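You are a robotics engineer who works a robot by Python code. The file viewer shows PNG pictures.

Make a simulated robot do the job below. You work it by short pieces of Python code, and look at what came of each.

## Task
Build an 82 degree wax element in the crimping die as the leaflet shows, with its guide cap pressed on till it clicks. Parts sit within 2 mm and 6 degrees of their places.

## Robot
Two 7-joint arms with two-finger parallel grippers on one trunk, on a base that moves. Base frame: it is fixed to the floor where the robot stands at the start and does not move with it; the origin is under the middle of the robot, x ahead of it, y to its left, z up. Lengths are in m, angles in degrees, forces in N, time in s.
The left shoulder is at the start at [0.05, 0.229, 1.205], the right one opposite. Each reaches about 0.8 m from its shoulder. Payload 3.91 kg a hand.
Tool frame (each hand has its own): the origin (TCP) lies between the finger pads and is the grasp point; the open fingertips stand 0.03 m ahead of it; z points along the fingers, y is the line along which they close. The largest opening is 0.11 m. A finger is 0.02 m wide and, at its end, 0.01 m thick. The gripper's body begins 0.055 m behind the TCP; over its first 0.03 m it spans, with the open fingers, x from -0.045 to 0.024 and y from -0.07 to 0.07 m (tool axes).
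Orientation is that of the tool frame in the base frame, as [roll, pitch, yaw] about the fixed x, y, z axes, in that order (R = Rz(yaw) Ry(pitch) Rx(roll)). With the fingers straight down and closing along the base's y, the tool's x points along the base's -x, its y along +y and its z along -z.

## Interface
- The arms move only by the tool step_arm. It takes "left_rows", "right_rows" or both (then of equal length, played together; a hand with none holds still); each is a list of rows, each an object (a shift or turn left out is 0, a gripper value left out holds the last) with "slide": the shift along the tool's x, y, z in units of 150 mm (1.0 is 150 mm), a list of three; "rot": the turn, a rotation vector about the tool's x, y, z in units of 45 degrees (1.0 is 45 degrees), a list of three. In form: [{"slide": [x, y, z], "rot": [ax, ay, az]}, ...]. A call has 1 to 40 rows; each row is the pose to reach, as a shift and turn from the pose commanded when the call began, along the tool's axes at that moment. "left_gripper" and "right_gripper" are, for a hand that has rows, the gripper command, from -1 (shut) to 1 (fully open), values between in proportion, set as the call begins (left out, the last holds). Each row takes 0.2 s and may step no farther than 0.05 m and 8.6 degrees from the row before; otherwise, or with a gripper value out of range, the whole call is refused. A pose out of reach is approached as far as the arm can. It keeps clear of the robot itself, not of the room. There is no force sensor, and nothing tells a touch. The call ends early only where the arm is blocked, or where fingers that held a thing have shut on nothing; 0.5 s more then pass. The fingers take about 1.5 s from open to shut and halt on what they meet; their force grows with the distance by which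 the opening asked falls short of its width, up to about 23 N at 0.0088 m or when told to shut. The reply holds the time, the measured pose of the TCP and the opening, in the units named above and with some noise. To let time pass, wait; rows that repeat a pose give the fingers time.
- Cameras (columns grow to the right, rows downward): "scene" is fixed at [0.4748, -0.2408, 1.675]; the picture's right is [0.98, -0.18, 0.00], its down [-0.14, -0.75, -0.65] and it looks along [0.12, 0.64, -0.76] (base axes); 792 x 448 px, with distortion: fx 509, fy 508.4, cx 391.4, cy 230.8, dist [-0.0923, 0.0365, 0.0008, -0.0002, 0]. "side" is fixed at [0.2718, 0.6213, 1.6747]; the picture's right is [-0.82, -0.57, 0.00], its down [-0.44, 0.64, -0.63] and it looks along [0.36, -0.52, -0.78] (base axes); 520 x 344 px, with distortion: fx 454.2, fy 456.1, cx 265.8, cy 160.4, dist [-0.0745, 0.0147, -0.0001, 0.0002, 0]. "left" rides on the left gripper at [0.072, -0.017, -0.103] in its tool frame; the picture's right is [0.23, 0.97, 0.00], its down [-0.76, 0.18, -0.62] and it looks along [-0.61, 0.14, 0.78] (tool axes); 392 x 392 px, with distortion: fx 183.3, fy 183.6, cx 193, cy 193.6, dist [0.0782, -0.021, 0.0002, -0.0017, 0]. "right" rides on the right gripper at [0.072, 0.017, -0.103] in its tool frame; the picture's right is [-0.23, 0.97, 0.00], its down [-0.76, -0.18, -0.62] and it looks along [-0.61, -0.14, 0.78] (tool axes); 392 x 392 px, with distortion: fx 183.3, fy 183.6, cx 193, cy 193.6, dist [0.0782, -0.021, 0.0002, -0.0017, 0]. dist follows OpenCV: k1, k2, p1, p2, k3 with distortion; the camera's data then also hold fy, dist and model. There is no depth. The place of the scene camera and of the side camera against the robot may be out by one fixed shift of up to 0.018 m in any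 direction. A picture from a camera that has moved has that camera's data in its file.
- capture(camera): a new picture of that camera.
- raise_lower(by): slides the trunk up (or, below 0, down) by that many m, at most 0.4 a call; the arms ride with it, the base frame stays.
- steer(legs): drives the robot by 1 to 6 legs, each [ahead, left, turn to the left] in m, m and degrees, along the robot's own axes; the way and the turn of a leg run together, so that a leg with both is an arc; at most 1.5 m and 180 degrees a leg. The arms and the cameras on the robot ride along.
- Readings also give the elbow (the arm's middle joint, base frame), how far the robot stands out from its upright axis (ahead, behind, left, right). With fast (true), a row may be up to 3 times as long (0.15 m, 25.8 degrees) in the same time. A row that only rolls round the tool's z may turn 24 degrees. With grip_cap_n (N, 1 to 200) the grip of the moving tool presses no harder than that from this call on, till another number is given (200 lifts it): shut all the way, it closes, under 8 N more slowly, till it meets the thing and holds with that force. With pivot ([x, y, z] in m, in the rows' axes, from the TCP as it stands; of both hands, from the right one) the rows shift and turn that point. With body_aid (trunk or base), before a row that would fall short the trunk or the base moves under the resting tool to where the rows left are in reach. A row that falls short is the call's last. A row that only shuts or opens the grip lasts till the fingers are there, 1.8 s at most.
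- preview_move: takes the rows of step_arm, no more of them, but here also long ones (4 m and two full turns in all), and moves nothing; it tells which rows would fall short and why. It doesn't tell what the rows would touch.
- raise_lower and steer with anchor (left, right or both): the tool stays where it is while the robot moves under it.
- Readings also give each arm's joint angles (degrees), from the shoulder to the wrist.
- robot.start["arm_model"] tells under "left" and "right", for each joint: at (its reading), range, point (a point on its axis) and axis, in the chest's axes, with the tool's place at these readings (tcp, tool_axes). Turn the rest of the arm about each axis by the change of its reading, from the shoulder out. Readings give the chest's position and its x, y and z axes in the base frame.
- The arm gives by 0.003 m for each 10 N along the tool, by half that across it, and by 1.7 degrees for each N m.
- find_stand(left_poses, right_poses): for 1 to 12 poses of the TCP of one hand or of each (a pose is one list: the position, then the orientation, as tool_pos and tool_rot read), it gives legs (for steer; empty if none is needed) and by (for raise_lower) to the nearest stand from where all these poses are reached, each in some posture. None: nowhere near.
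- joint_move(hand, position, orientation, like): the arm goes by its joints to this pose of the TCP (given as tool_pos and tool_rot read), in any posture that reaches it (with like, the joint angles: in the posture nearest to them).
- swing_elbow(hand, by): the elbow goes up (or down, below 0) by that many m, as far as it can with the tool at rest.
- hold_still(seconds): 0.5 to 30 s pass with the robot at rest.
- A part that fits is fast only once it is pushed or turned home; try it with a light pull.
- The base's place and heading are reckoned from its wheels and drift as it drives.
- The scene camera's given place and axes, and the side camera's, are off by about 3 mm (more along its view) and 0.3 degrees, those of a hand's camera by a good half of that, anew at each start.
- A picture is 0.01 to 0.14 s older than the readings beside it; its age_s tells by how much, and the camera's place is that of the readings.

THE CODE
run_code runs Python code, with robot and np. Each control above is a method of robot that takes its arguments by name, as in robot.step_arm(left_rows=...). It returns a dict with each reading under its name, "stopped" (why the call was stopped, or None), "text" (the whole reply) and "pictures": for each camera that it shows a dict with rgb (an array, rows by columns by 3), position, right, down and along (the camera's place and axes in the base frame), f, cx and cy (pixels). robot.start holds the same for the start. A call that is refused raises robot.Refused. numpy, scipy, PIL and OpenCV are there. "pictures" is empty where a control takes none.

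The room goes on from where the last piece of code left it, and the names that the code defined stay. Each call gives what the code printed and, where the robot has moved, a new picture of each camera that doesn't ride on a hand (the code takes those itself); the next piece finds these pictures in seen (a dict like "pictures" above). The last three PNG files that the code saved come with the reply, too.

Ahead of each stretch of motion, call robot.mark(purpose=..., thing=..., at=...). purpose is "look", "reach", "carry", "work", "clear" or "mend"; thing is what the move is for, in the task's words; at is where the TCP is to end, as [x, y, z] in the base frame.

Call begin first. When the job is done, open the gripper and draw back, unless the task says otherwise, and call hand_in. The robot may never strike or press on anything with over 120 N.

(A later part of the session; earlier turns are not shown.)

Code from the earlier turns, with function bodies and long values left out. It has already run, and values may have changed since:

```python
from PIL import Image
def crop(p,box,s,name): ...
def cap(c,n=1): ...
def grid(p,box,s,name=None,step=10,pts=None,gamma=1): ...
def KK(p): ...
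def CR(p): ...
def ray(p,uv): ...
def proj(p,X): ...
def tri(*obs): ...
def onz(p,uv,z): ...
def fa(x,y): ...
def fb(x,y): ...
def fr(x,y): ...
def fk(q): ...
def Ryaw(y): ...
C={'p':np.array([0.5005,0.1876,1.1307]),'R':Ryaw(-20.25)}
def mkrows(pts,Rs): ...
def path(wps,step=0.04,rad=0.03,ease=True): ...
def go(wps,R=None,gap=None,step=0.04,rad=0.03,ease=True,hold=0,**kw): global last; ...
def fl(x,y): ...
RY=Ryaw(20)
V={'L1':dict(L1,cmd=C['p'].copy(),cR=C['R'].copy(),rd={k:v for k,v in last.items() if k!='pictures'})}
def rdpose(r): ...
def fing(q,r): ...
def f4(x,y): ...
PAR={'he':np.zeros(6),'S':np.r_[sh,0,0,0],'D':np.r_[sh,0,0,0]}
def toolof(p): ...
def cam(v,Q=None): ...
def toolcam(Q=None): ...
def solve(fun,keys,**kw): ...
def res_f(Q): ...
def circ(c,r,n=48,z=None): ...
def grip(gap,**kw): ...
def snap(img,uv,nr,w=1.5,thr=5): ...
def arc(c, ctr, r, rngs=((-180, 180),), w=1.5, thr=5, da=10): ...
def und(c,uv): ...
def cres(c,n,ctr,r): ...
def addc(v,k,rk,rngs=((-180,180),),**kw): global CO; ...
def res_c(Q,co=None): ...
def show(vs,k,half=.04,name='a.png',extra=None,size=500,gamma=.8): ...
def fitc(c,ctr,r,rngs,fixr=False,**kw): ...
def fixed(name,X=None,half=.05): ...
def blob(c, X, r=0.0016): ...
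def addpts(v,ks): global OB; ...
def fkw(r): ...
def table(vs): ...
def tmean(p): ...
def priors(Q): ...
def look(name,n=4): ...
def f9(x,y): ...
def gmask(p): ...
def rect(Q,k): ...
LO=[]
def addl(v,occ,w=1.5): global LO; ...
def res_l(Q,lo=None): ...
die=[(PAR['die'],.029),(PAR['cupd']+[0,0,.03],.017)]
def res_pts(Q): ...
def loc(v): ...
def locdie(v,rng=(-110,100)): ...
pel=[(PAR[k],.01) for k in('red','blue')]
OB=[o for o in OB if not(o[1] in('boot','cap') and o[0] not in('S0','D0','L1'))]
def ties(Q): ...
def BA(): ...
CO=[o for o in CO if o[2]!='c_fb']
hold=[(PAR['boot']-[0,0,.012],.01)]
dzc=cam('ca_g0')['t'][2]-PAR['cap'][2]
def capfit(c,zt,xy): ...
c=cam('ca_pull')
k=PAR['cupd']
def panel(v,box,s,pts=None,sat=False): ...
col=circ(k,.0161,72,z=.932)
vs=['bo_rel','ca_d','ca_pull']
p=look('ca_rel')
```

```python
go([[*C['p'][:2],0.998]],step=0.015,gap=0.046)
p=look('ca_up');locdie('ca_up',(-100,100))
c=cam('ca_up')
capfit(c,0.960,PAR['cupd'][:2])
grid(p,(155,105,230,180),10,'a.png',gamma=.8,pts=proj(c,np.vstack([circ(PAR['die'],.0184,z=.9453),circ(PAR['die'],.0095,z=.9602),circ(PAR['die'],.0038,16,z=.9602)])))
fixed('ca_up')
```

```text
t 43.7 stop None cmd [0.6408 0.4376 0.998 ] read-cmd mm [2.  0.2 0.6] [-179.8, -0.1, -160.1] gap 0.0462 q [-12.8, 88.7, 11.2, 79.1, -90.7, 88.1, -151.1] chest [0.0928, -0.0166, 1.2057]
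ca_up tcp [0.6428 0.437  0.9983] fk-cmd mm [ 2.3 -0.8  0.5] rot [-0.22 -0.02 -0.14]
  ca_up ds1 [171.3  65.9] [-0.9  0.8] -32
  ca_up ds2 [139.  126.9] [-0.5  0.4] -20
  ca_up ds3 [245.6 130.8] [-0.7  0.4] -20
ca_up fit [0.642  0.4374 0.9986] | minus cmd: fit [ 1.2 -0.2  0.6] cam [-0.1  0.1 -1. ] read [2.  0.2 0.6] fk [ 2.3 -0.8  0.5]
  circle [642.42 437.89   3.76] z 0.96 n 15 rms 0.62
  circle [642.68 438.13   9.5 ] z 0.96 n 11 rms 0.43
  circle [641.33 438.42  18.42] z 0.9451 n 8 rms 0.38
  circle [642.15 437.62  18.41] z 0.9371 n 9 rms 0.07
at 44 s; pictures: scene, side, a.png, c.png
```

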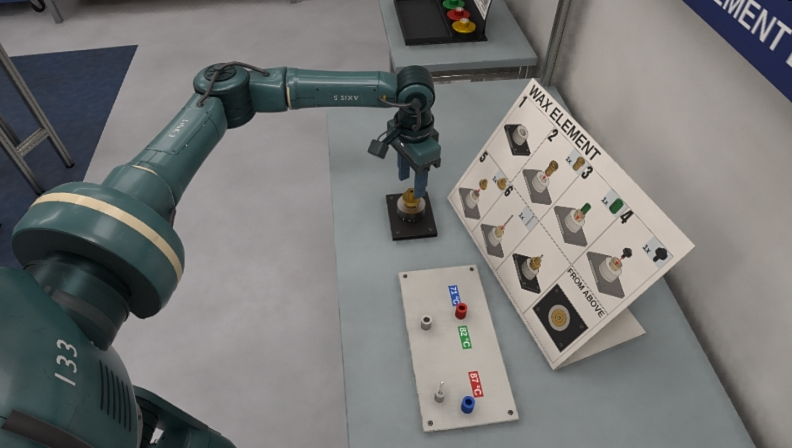

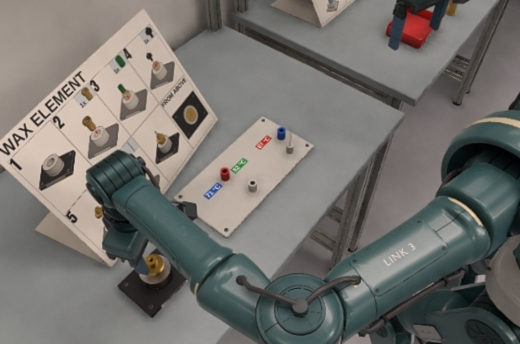

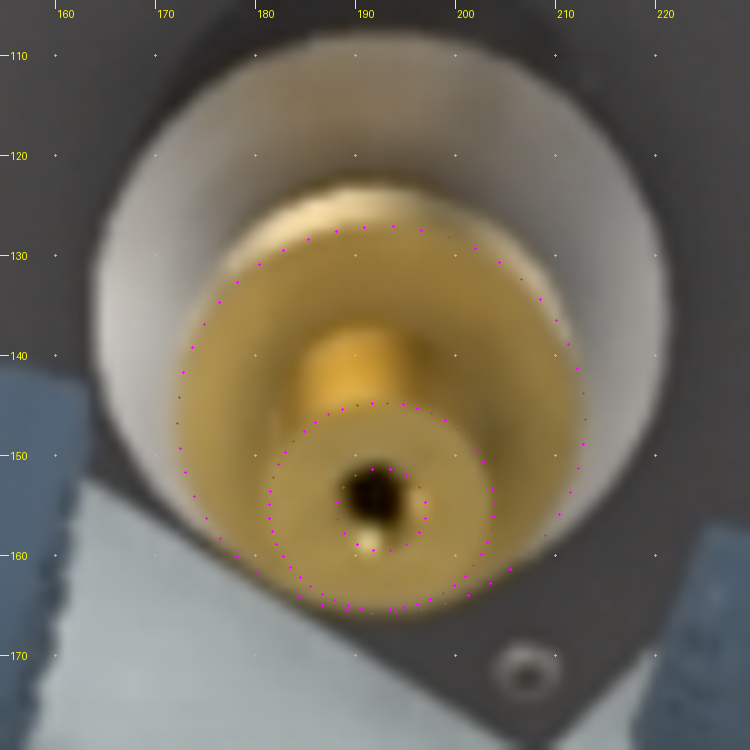

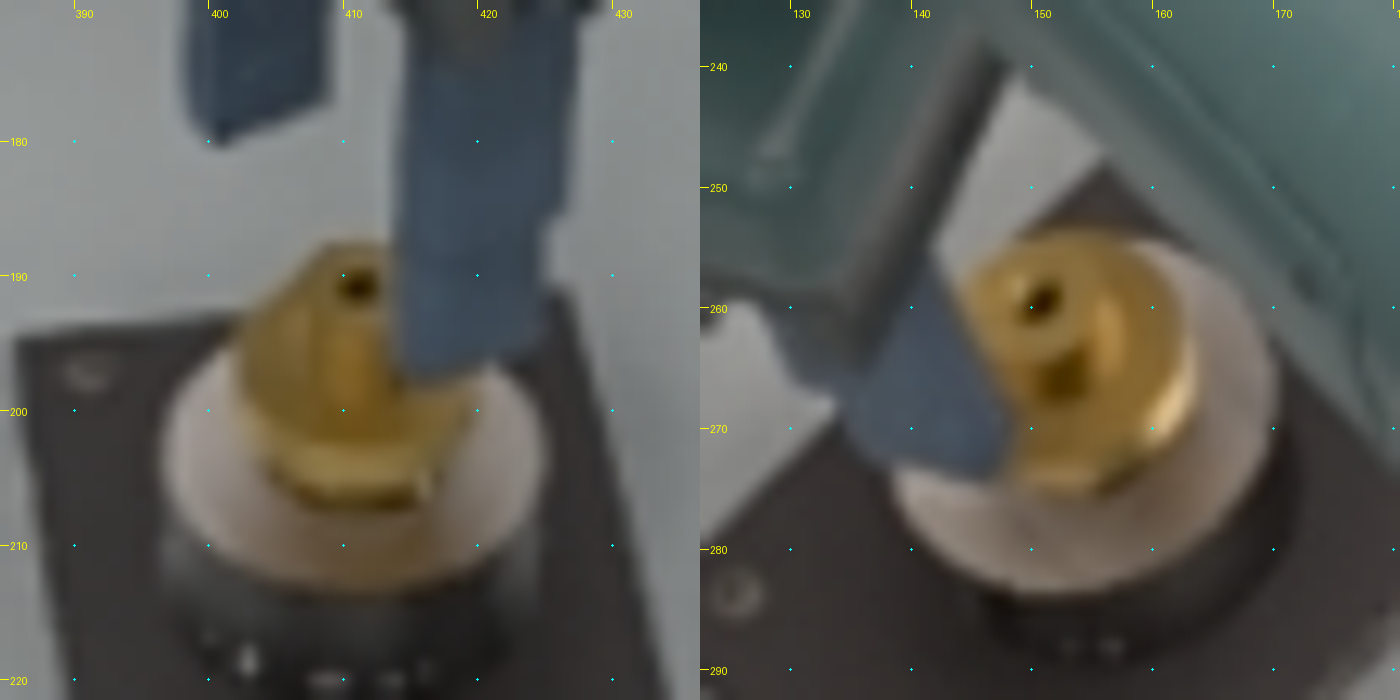

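```python
b=PAR['pin'][:2]-[0.001,-0.001]
robot.mark(purpose='reach',thing='piston pin',at=[*PAR['pin'][:2],0.965])
go([[0.638,0.41,1.02],[b[0]+.002,b[1]+.02,1.02],[*b,0.988]],step=0.042,rad=0.03,gap=0.024)
p=look('pi_h');v='pi_h'
addl(v,pel+die+hold+[(PAR['pin'],.008)],2);loc(v);addpts(v,['scr_pin']);addc(v,'blue','r_pel',[(100,200)],da=20);addc(v,'blue','r_pelb',[(-20,60)],da=20);loc(v);table([v])
grid(p,(0,0,392,260),4,'a.png',step=20,pts=np.vstack([o[4] for o in LO+CO if o[0]==v]))
grid(p,(165,112,220,172),16,'b.png',gamma=1.5,pts=proj(cam(v),np.array([np.r_[PAR['pin'][:2],z] for z in (.892,.914,.935,PAR['pin'][2])])))
fixed('ca_done',half=.04)
```

```text
t 46.7 stop None cmd [0.6056 0.0502 0.988 ] read-cmd mm [ 1.2 -0.9 -0.4] [179.8, 0.0, -159.9] gap 0.0241 q [-54.5, 143.9, 34.6, 102.8, -64.7, 55.5, -95.3] chest [0.0928, -0.0164, 1.2055]
pi_h tcp [0.6074 0.0484 0.9877] fk-cmd mm [ 2.1 -2.1  0.1] rot [ 0.23  0.11 -0.25]
  pi_h scr_pin [172.3  88.4] [0.1 1.6] -38
pi_h fit [0.6066 0.0485 0.9879] | minus cmd: fit [ 0.9 -1.6 -0.1] cam [ 0.7 -1.2 -2. ] read [ 1.2 -0.9 -0.4] fk [ 2.1 -2.1  0.1]
at 47 s; pictures: scene, side, a.png, b.png, c.png
```

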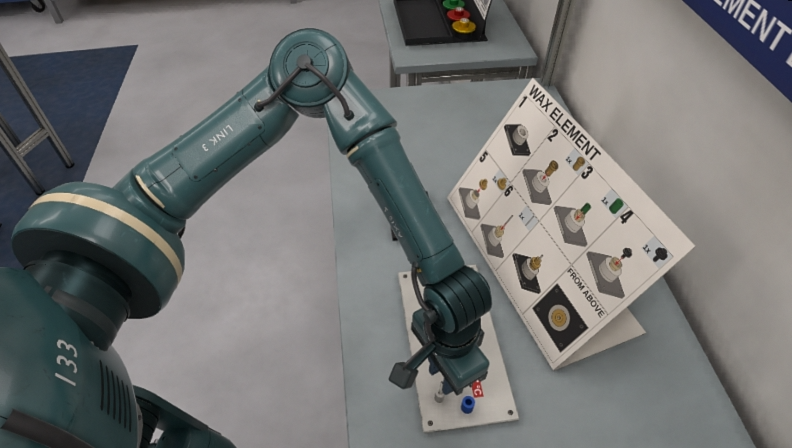

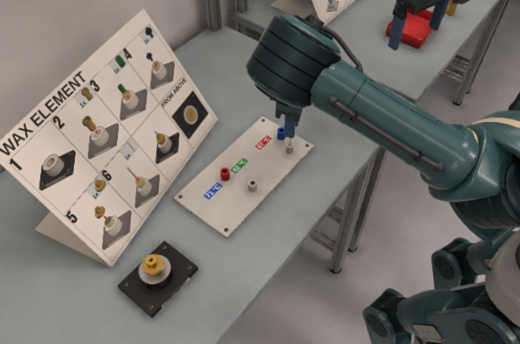

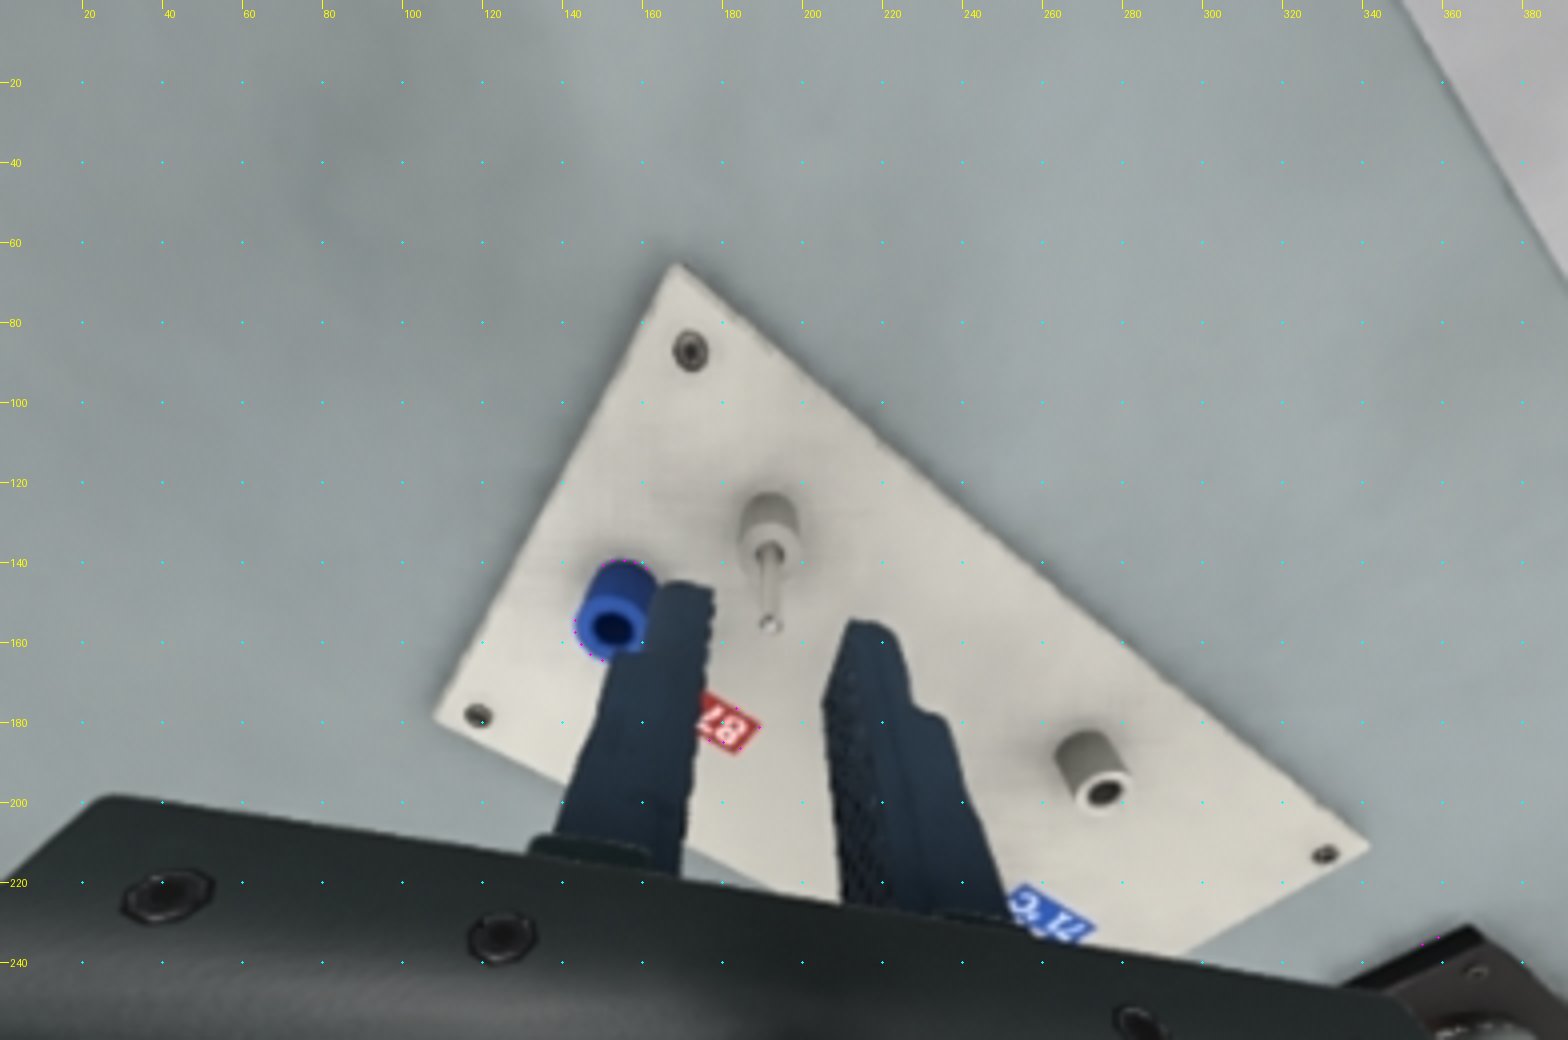

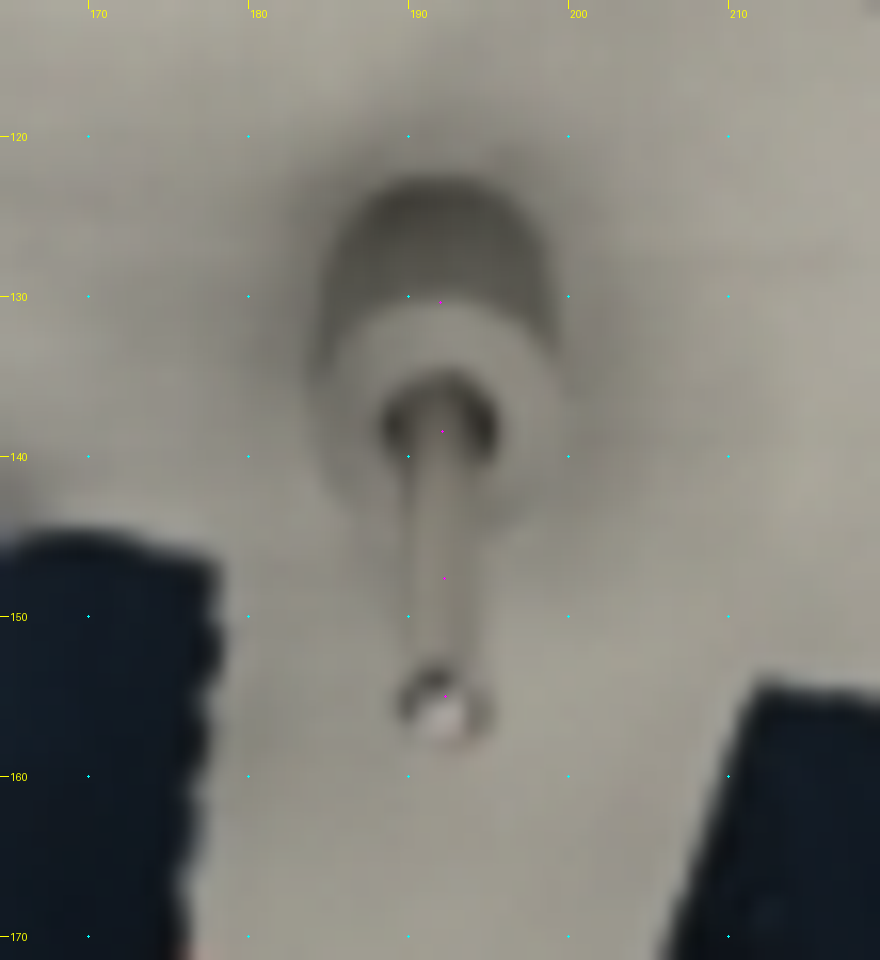

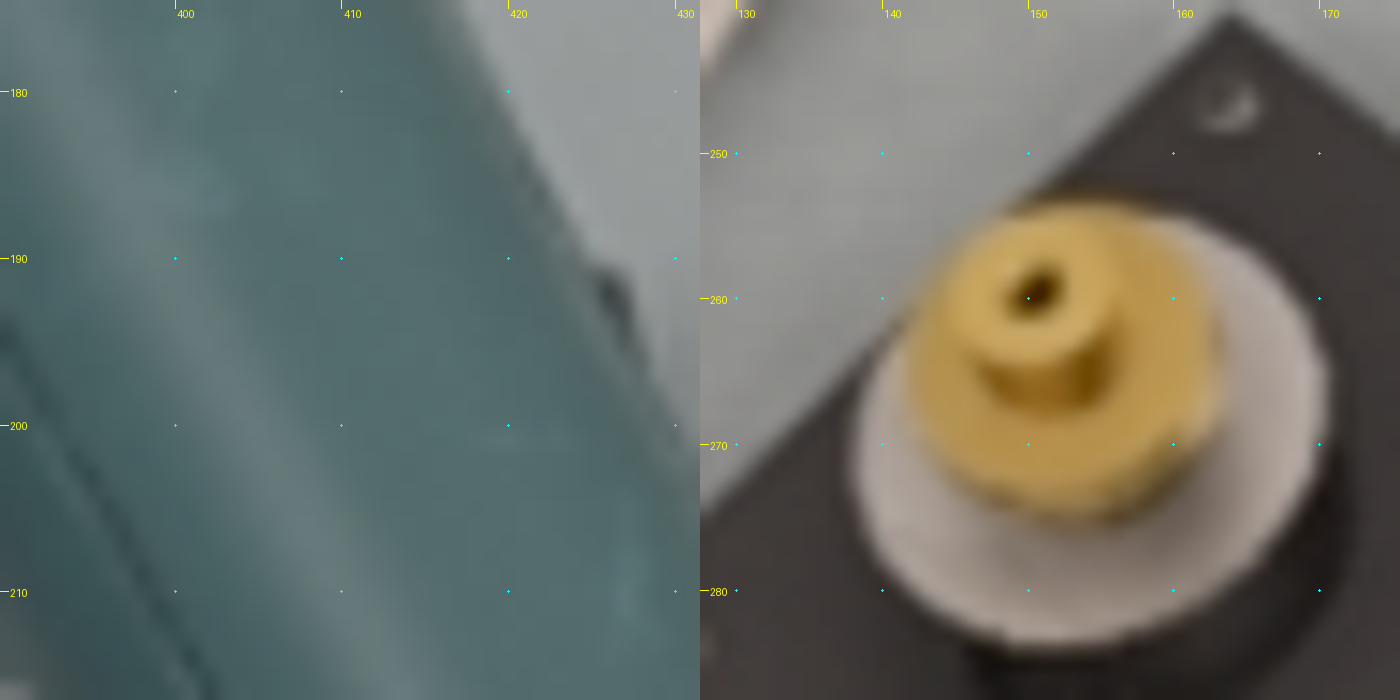

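```python
OB=[o for o in OB if not(o[1]=='pin' and o[0]=='cup_h')]+[('cup_h','pin',(151.4,87.6)),('pi_h','pin',(192.2,155.9)),('pi_h','scr_blue',f4(478,716)),('pi_h','scr_cap',f4(1324,855))]
drop=['gr_in','bo_in','ca_in','ca_p1','ca_pull','ca_back','ca_rel']
OBall,COall,LOall=OB,CO,LO
OB=[o for o in OB if o[0] not in drop];CO=[o for o in CO if o[0] not in drop];LO=[o for o in LO if o[0] not in drop]
PAR['ph']=np.r_[PAR['pin'][:2],.9135];PAR['h_o']=np.array([.008]);PAR['h_i']=np.array([.0036]);PAR['h_b']=np.array([.008,-.0216])
PAR['capd']=np.r_[PAR['die'][:2],.9602]
for it in range(2):
    for v in['pi_h','cup_h','cup_h2','bo_h']:
        addc(v,'ph','h_o',[(-60,60)],da=20,thr=3);addc(v,'ph','h_i',[(-90,90)],da=30,thr=3);addc(v,'ph','h_b',[(-60,60)],da=20,thr=3)
    v='ca_up';addc(v,'capd','c_fb',[(-60,60)],da=15,w=1);addc(v,'capd','c_ft',[(90,140),(220,270)],w=1);addc(v,'capd','c_k',[(160,200)],w=1)
    s,sd=BA()
for k in ['lab','he','fg','die','cupd','capd','pin','ph','h_o','h_i','h_b']: print(k,PAR[k],sd[k])
table(['pi_h','ca_up','ca_d','bo_d','gr_d'])
```

```text
lab [ 0.675   0.1455  0.8917 -0.0597  0.0079  0.0219  0.0852] [0.0005 0.0003 0.0006 0.001  0.0001 0.0001 0.0001]
he [-0.0029  0.001  -0.     -0.0041  0.0006 -0.0024] [0.0005 0.0003 0.0005 0.001  0.0011 0.0009]
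fg [0.0003 0.0001 0.0262 0.0095 0.0011] [0.0004 0.0003 0.0002 0.0001 0.0001]
die [0.6423 0.4383 0.9248] [0.0005 0.0004 0.0007]
cupd [0.6419 0.4378 0.9419] [0.0005 0.0004 0.0006]
capd [0.6417 0.4376 0.9617] [0.0006 0.0004 0.001 ]
pin [0.6069 0.0492 0.9503] [0.0006 0.0004 0.0012]
ph [0.6071 0.0492 0.9135] [0.0005 0.0004 0.0006]
h_o [0.008] [0.0001]
h_i [0.0036] [0.0001]
h_b [ 0.008 -0.022] [0.0002 0.0004]
pi_h fit [0.6069 0.0486 0.9877] | minus cmd: fit [ 1.2 -1.6 -0.3] cam [ 0.7 -1.2 -2. ] read [ 1.2 -0.9 -0.4] fk [ 2.1 -2.1  0.1]
ca_up fit [0.642  0.4375 0.9984] | minus cmd: fit [ 1.2 -0.1  0.4] cam [-0.1  0.1 -1. ] read [2.  0.2 0.6] fk [ 2.3 -0.8  0.5]
ca_d fit [0.6416 0.438  0.9911] | minus cmd: fit [0.7 0.7 0.1] cam [ 0.8 -0.  -1. ] read [ 1.8 -0.1 -0.3] fk [ 0.5  1.3 -0.2]
bo_d fit [0.6418 0.4384 1.0047] | minus cmd: fit [0.9 0.6 0.7] cam [ 0.   0.1 -0.7] read [2.2 0.3 0.5] fk [0.9 0.3 1.4]
gr_d fit [0.6424 0.4374 0.9941] | minus cmd: fit [1.7 0.1 0.1] cam [ 0.3  0.6 -0.7] read [ 1.7 -1.1 -0.8] fk [ 1.4 -0.1  0.4]
at 47 s; pictures: none, as the robot has not moved
```

```python
off=cam('pi_h')['t']-C['p']
tgt=np.array([0.6073,0.0490,0.965])
robot.mark(purpose='reach',thing='piston pin',at=tgt.tolist())
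go([tgt-off],step=0.014,gap=0.015)
p=look('pi_g0');v='pi_g0'
addpts(v,['scr_pin']);loc(v);addl(v,pel+die+hold+[(PAR['pin'],.008)],2);addc(v,'ph','h_o',[(-60,60)],da=20,thr=3);addc(v,'ph','h_i',[(-90,90)],da=30,thr=3);addc(v,'ph','h_b',[(-60,60)],da=20,thr=3);addc(v,'blue','r_pel',[(100,180)],da=20);loc(v);table([v])
grid(p,(165,120,220,180),14,'b.png',gamma=1.3,pts=proj(toolcam(),np.array([[0,0,z] for z in(.0147,.026,.05,.073)])))
```

```text
t 47.6 stop None cmd [0.6061 0.0506 0.9653] read-cmd mm [ 0.9  0.4 -0.3] [179.8, 0.0, -159.9] gap 0.015 q [-57.9, 143.7, 34.7, 102.4, -67.5, 53.5, -94.0] chest [0.0929, -0.0165, 1.2061]
pi_g0 tcp [0.6074 0.0503 0.9651] fk-cmd mm [ 1.7 -0.4  0.2] rot [ 0.17  0.04 -0.17]
  pi_g0 scr_pin [168.3  93.1] [-0.5  2.3] -41
pi_g0 fit [0.6065 0.0503 0.9652] | minus cmd: fit [ 0.4 -0.3 -0. ] cam [ 0.1  0.  -1.8] read [ 0.9  0.4 -0.3] fk [ 1.7 -0.4  0.2]
at 48 s; pictures: scene, side, b.png
```

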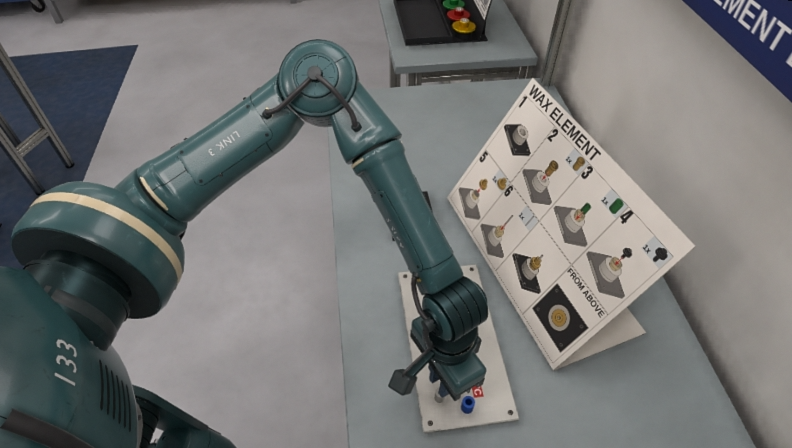

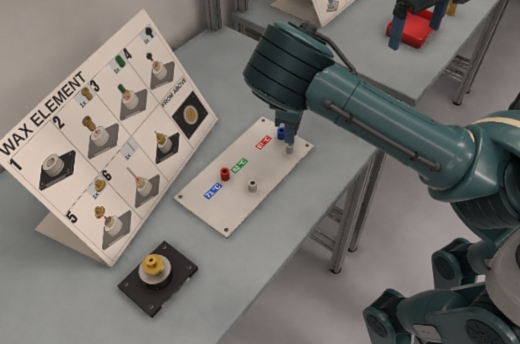

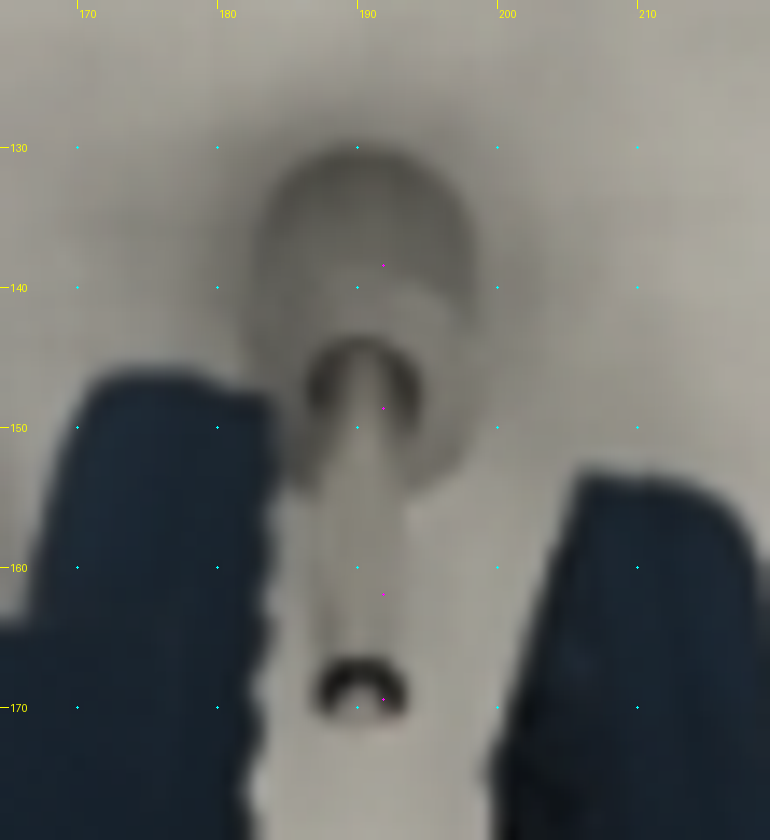

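```python
go([C['p']+[0.0005,-0.0013,0]])
grip(0,grip_cap_n=15)
p=look('pi_g1');v='pi_g1'
addpts(v,['scr_pin']);loc(v);addl(v,pel+die+hold+[(PAR['pin'],.008)],2);addc(v,'ph','h_b',[(-60,60)],da=20,thr=3);addc(v,'blue','r_pel',[(100,180)],da=20);loc(v);table([v])
Image.fromarray(np.hstack([grid(x,(165,120,220,180),14,gamma=1.0,pts=proj(toolcam(),np.array([[0,0,z] for z in(.0147,.026,.05,.073)]))) for x in(V['pi_g0'],p)])).save('a.png')
```

```text
t 48.1 stop None cmd [0.6066 0.0493 0.9653] read-cmd mm [1.5 0.2 0.4] [179.9, 0.0, -159.9] gap 0.015 q [-58.0, 143.9, 34.8, 102.1, -67.4, 53.6, -94.1] chest [0.0929, -0.0164, 1.2061]
t 49.3 stop None cmd [0.6066 0.0493 0.9653] read-cmd mm [1.4 0.1 0.4] [179.8, 0.0, -159.9] gap 0.004 q [-58.0, 143.9, 34.9, 102.1, -67.4, 53.6, -94.1] chest [0.0928, -0.0164, 1.2061]
pi_g1 tcp [0.6086 0.0491 0.9658] fk-cmd mm [ 2.2 -0.5  0.9] rot [ 0.18 -0.02 -0.1 ]
  pi_g1 scr_pin [170.2  92.8] [-0.7  2.7] -44
pi_g1 fit [0.6072 0.0489 0.9656] | minus cmd: fit [ 0.7 -0.4  0.3] cam [ 1.3  1.7 -1.1] read [1.4 0.1 0.4] fk [ 2.2 -0.5  0.9]
at 49 s; pictures: scene, side, a.png
```

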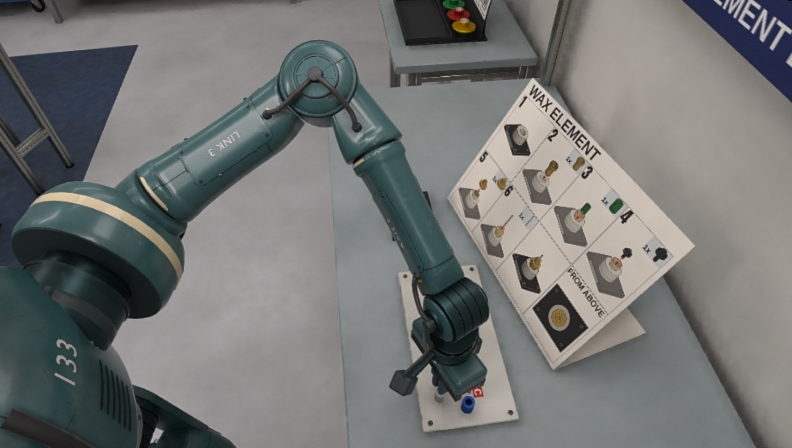

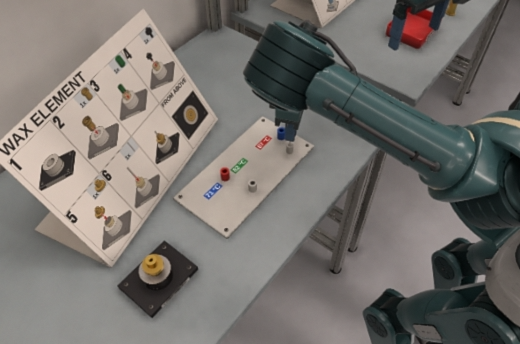

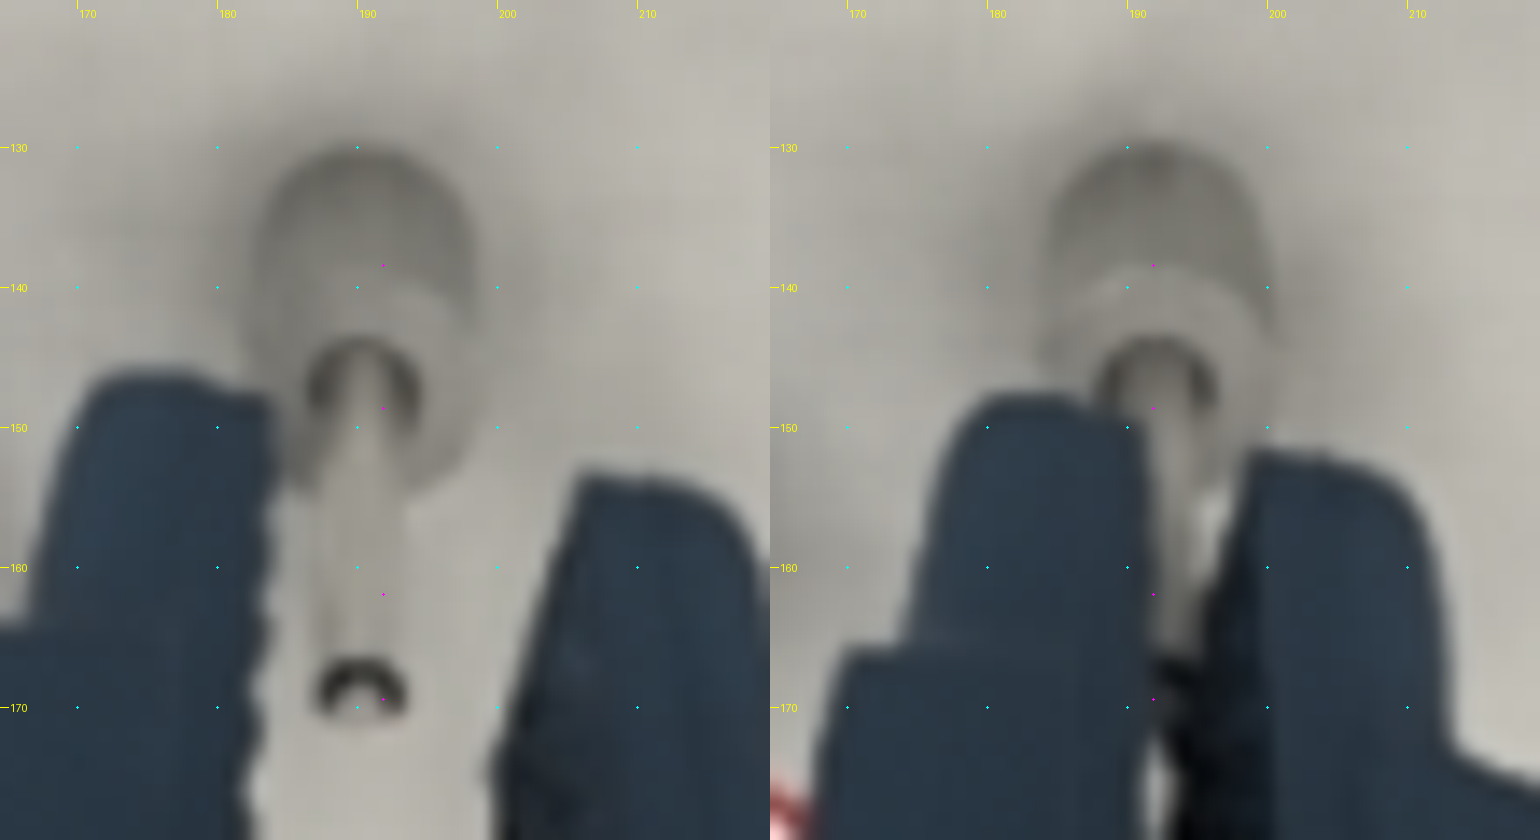

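```python
d=np.array([0.6423,0.4379])-[0.0011,0.0004]
wps=[[*C['p'][:2],1.055],[*d,1.07],[*d,1.043]]
pr=robot.preview_move(left_rows=mkrows(wps,[RY]*3));print(pr['text']);assert 'every row' in pr['text']
robot.mark(purpose='carry',thing='piston pin',at=[0.6423,0.4379,0.994])
go(wps,step=0.038,rad=0.035)
p=look('pi_d',10);locdie('pi_d',(-100,100))
c=cam('pi_d')
grid(p,(165,100,220,165),14,'a.png',gamma=.9,pts=np.vstack([proj(toolcam(),np.array([[0,0,z] for z in(.0147,.026,.05,.074)])),proj(c,circ([.6423,.438,.9602],.0038,12)),proj(c,circ([.6423,.438,.9602],.0095,24))]))
fixed('pi_d',np.r_[PAR['die'][:2],.975],.05)
```

```text
every row is in reach
t 53.1 stop None cmd [0.6412 0.4375 1.043 ] read-cmd mm [ 2.3  0.2 -0.9] [179.8, 0.0, -159.9] gap 0.004 q [-7.5, 90.9, 11.3, 78.8, -90.1, 94.1, -151.0] chest [0.0929, -0.0163, 1.2058]
pi_d tcp [0.6438 0.4376 1.042 ] fk-cmd mm [ 2.7 -0.1 -0.7] rot [ 0.29  0.12 -0.15]
  pi_d ds1 [174.1  60.2] [-0.3  0.8] -18
  pi_d ds2 [145.7 113.8] [-0.3  0.4] -12
  pi_d ds3 [237.5 117.1] [-0.4  0.4] -15
pi_d fit [0.6432 0.4378 1.0421] | minus cmd: fit [ 2.   0.3 -0.9] cam [ 2.1  1.4 -2.2] read [ 2.3  0.2 -0.9] fk [ 2.7 -0.1 -0.7]
at 53 s; pictures: scene, side, a.png, c.png
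```

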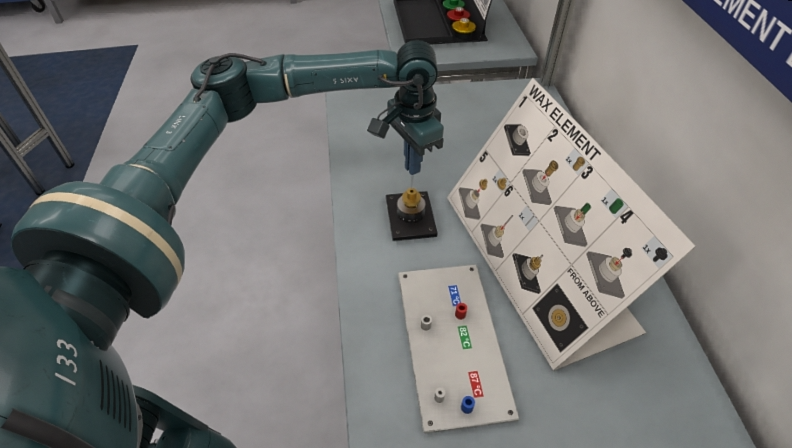

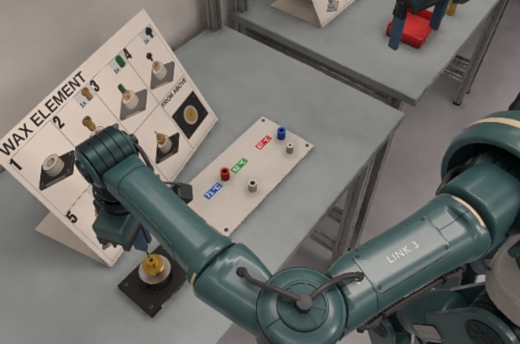

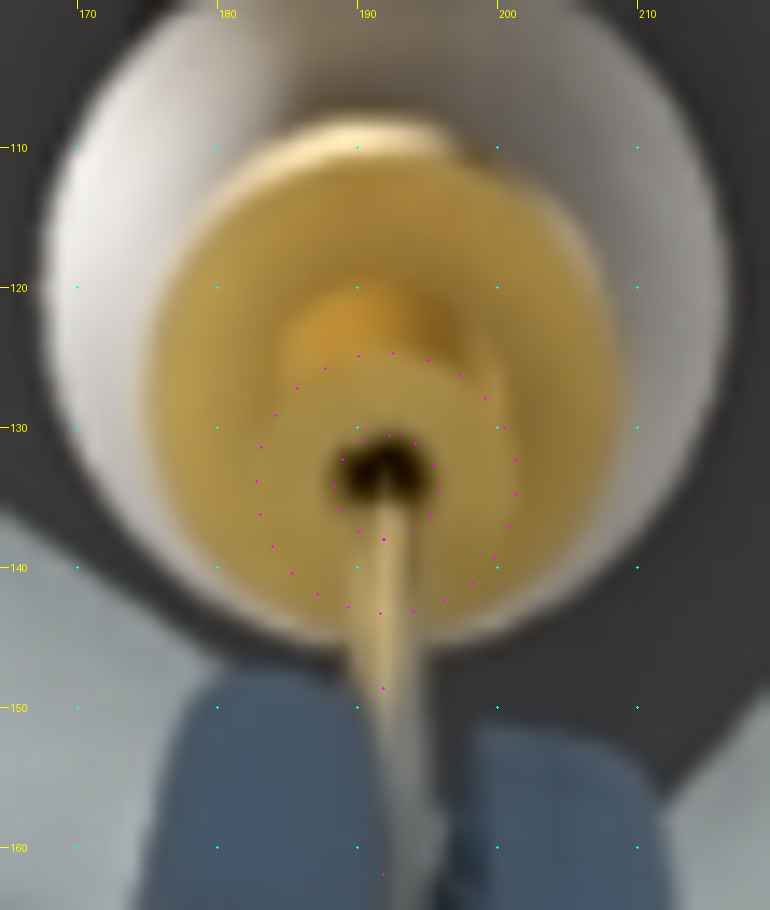

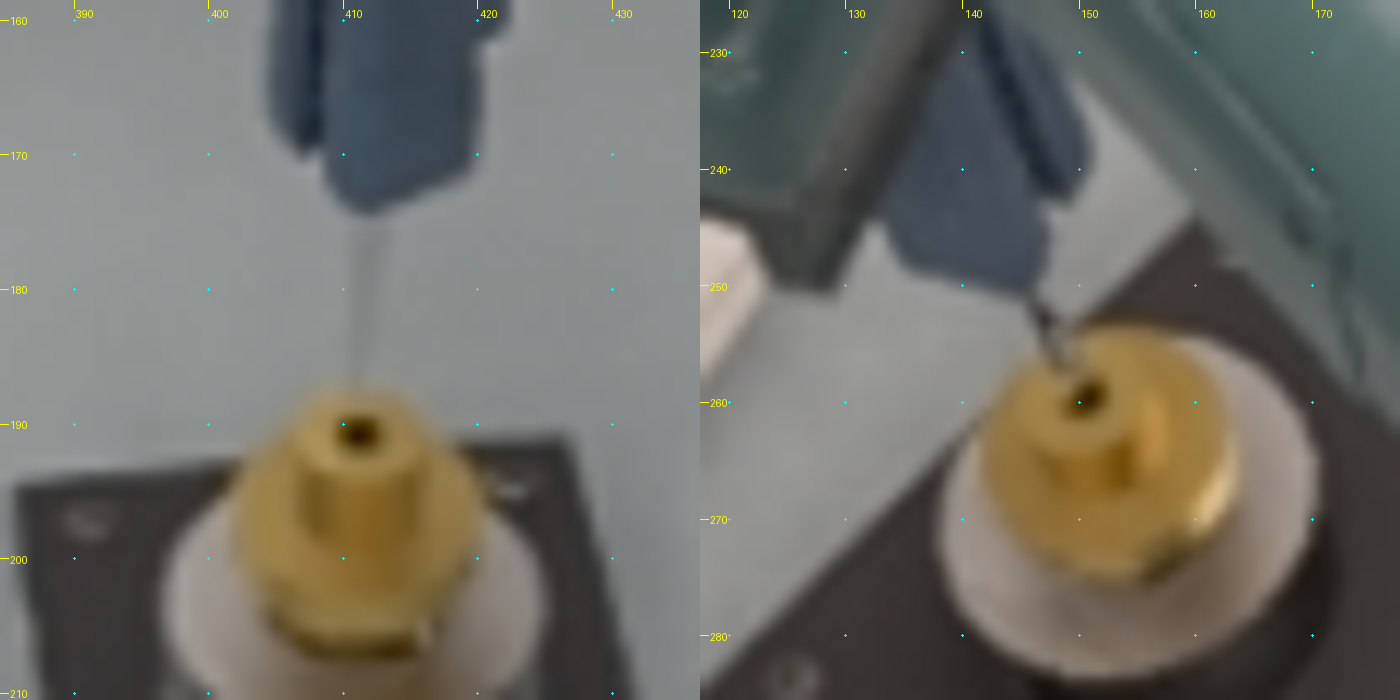

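```python
V['S_pi_d']=cap('scene',24);V['D_pi_d']=cap('side',24)
cs=cam('S_pi_d');g=cs['rgb'].astype(float).mean(2)
c=cam('pi_d')
ax=np.array([c['t']+c['R']@[0,0,z] for z in np.linspace(.02,.08,13)]);ua=proj(cs,ax)
hv=proj(cs,np.array([[.6423,.438,z] for z in np.linspace(1.02,.95,15)]))
for y in range(176,187):
    row=g[y,405:419];bg=np.polyval(np.polyfit(np.r_[0:3,11:14],row[np.r_[0:3,11:14]],1),np.arange(14));w=(bg-row)
    ww=np.clip(w[3:11],0,None);print(y,w[3:11].round(0),round(408+(ww*np.arange(8)).sum()/ww.sum(),2),'tool axis',np.interp(y,ua[:,1],ua[:,0]).round(2),'hole axis',np.interp(y,hv[:,1],hv[:,0]).round(2))
w=np.clip(np.median(g[189:194,408:415])-g[188:194,408:415],0,None);print('hole',408+(w.sum(0)*np.arange(7)).sum()/w.sum(),188+(w.sum(1)*np.arange(6)).sum()/w.sum(),proj(cs,[.6423,.438,.9602]))
for v in['pi_d','ca_up','S_pi_d','D_pi_d','D_ca_done']:
    print(v);cc=cam(v)
    fitc(cc,np.r_[.6423,.438,.9453],.0184,[(90,140),(220,270)],thr=3,w=1,fixr=True)
    fitc(cc,np.r_[.6423,.438,.9602],.0038,[(-80,80)],thr=3,w=1,fixr=True)
show(['S_pi_d','D_pi_d'],np.r_[.6423,.438,.975],.03,'a.png',extra=ax,size=700,gamma=1)
```

```text
176 [ 0. -1.  0. 10. 15. 13.  1. -1.] 412.09 tool axis 412.29 hole axis 411.89
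177 [-1. -1.  2. 13. 17. 10.  0. -1.] 411.85 tool axis 412.25 hole axis 411.85
178 [-1. -1.  1. 13. 17.  7.  0. -0.] 411.81 tool axis 412.2 hole axis 411.81
179 [-1. -1.  2. 13. 15.  5.  0.  1.] 411.8 tool axis 412.16 hole axis 411.77
180 [-1. -1.  1. 12. 13.  4.  0.  1.] 411.76 tool axis 412.11 hole axis 411.73
181 [-0. -1.  1. 11. 12.  4.  0.  0.] 411.77 tool axis 412.06 hole axis 411.69
182 [-1. -1.  1. 11. 10.  3.  1.  0.] 411.68 tool axis 412.02 hole axis 411.65
183 [-0. -1.  2. 12. 10.  3.  1.  0.] 411.66 tool axis 411.97 hole axis 411.61
184 [-1.  0.  3. 11.  8.  3.  2.  0.] 411.59 tool axis 411.93 hole axis 411.57
185 [ 0. -0.  3. 11.  5.  2.  1.  1.] 411.46 tool axis 411.88 hole axis 411.53
186 [-0. -0.  2.  9.  3. -0.  1.  0.] 411.21 tool axis 411.83 hole axis 411.49
hole 411.34727272727275 190.84727272727272 [[411.2905 190.7533]]
pi_d
  circle [642.08 437.65  18.4 ] z 0.9453 n 10 rms 0.07
  circle [642.62 437.91   3.8 ] z 0.9602 n 17 rms 0.28
ca_up
  circle [642.39 438.05  18.4 ] z 0.9453 n 9 rms 0.25
  circle [642.45 437.77   3.8 ] z 0.9602 n 11 rms 0.24
S_pi_d
  circle [642.33 437.94  18.4 ] z 0.9453 n 11 rms 0.36
  circle [642.17 438.72   3.8 ] z 0.9602 n 17 rms 0.19
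D_pi_d
  circle [643.1  437.56  18.4 ] z 0.9453 n 9 rms 0.25
  circle [642.65 438.05   3.8 ] z 0.9602 n 17 rms 0.08
D_ca_done
  circle [642.69 437.5   18.4 ] z 0.9453 n 10 rms 0.25
  circle [642.76 437.9    3.8 ] z 0.9602 n 17 rms 0.09
at 53 s; pictures: a.png
```

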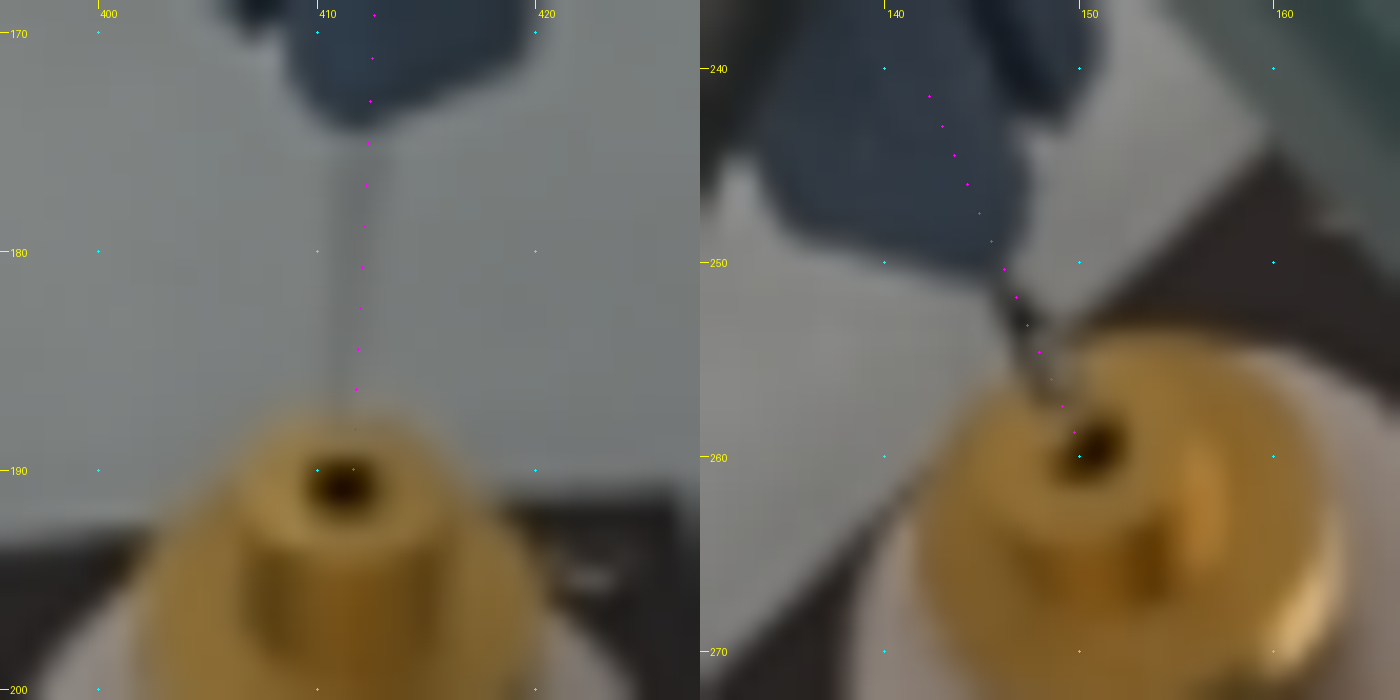

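```python
robot.mark(purpose='work',thing='piston pin',at=[0.6425,0.4378,0.994])
go([[0.6411,0.4375,1.016]],step=0.005)
p=look('pi_in',8);locdie('pi_in',(-100,100))
Image.fromarray(np.hstack([grid(x,(165,110,220,180),13,gamma=.8) for x in(V['pi_d'],p)])).save('a.png')
fixed('pi_in',np.r_[PAR['die'][:2],.965],.04)
```

```text
t 55.0 stop None cmd [0.6411 0.4375 1.016 ] read-cmd mm [ 1.2 -2.1  0.3] [179.8, 0.0, -159.9] gap 0.004 q [-8.1, 88.8, 9.6, 79.3, -91.6, 91.3, -150.8] chest [0.0928, -0.0164, 1.2058]
pi_in tcp [0.6432 0.4368 1.0159] fk-cmd mm [ 2.4 -0.8 -0.1] rot [ 0.18 -0.02 -0.08]
  pi_in ds1 [172.5  63.2] [-1.   0.6] -29
  pi_in ds2 [141.9 121.2] [-0.7  0.4] -14
  pi_in ds3 [241.8 124.8] [-1.   0.4] -15
pi_in fit [0.6423 0.4374 1.0159] | minus cmd: fit [ 1.2 -0.1 -0.1] cam [ 1.2  1.  -0.8] read [ 1.2 -2.1  0.3] fk [ 2.4 -0.8 -0.1]
at 55 s; pictures: scene, side, a.png, c.png
```

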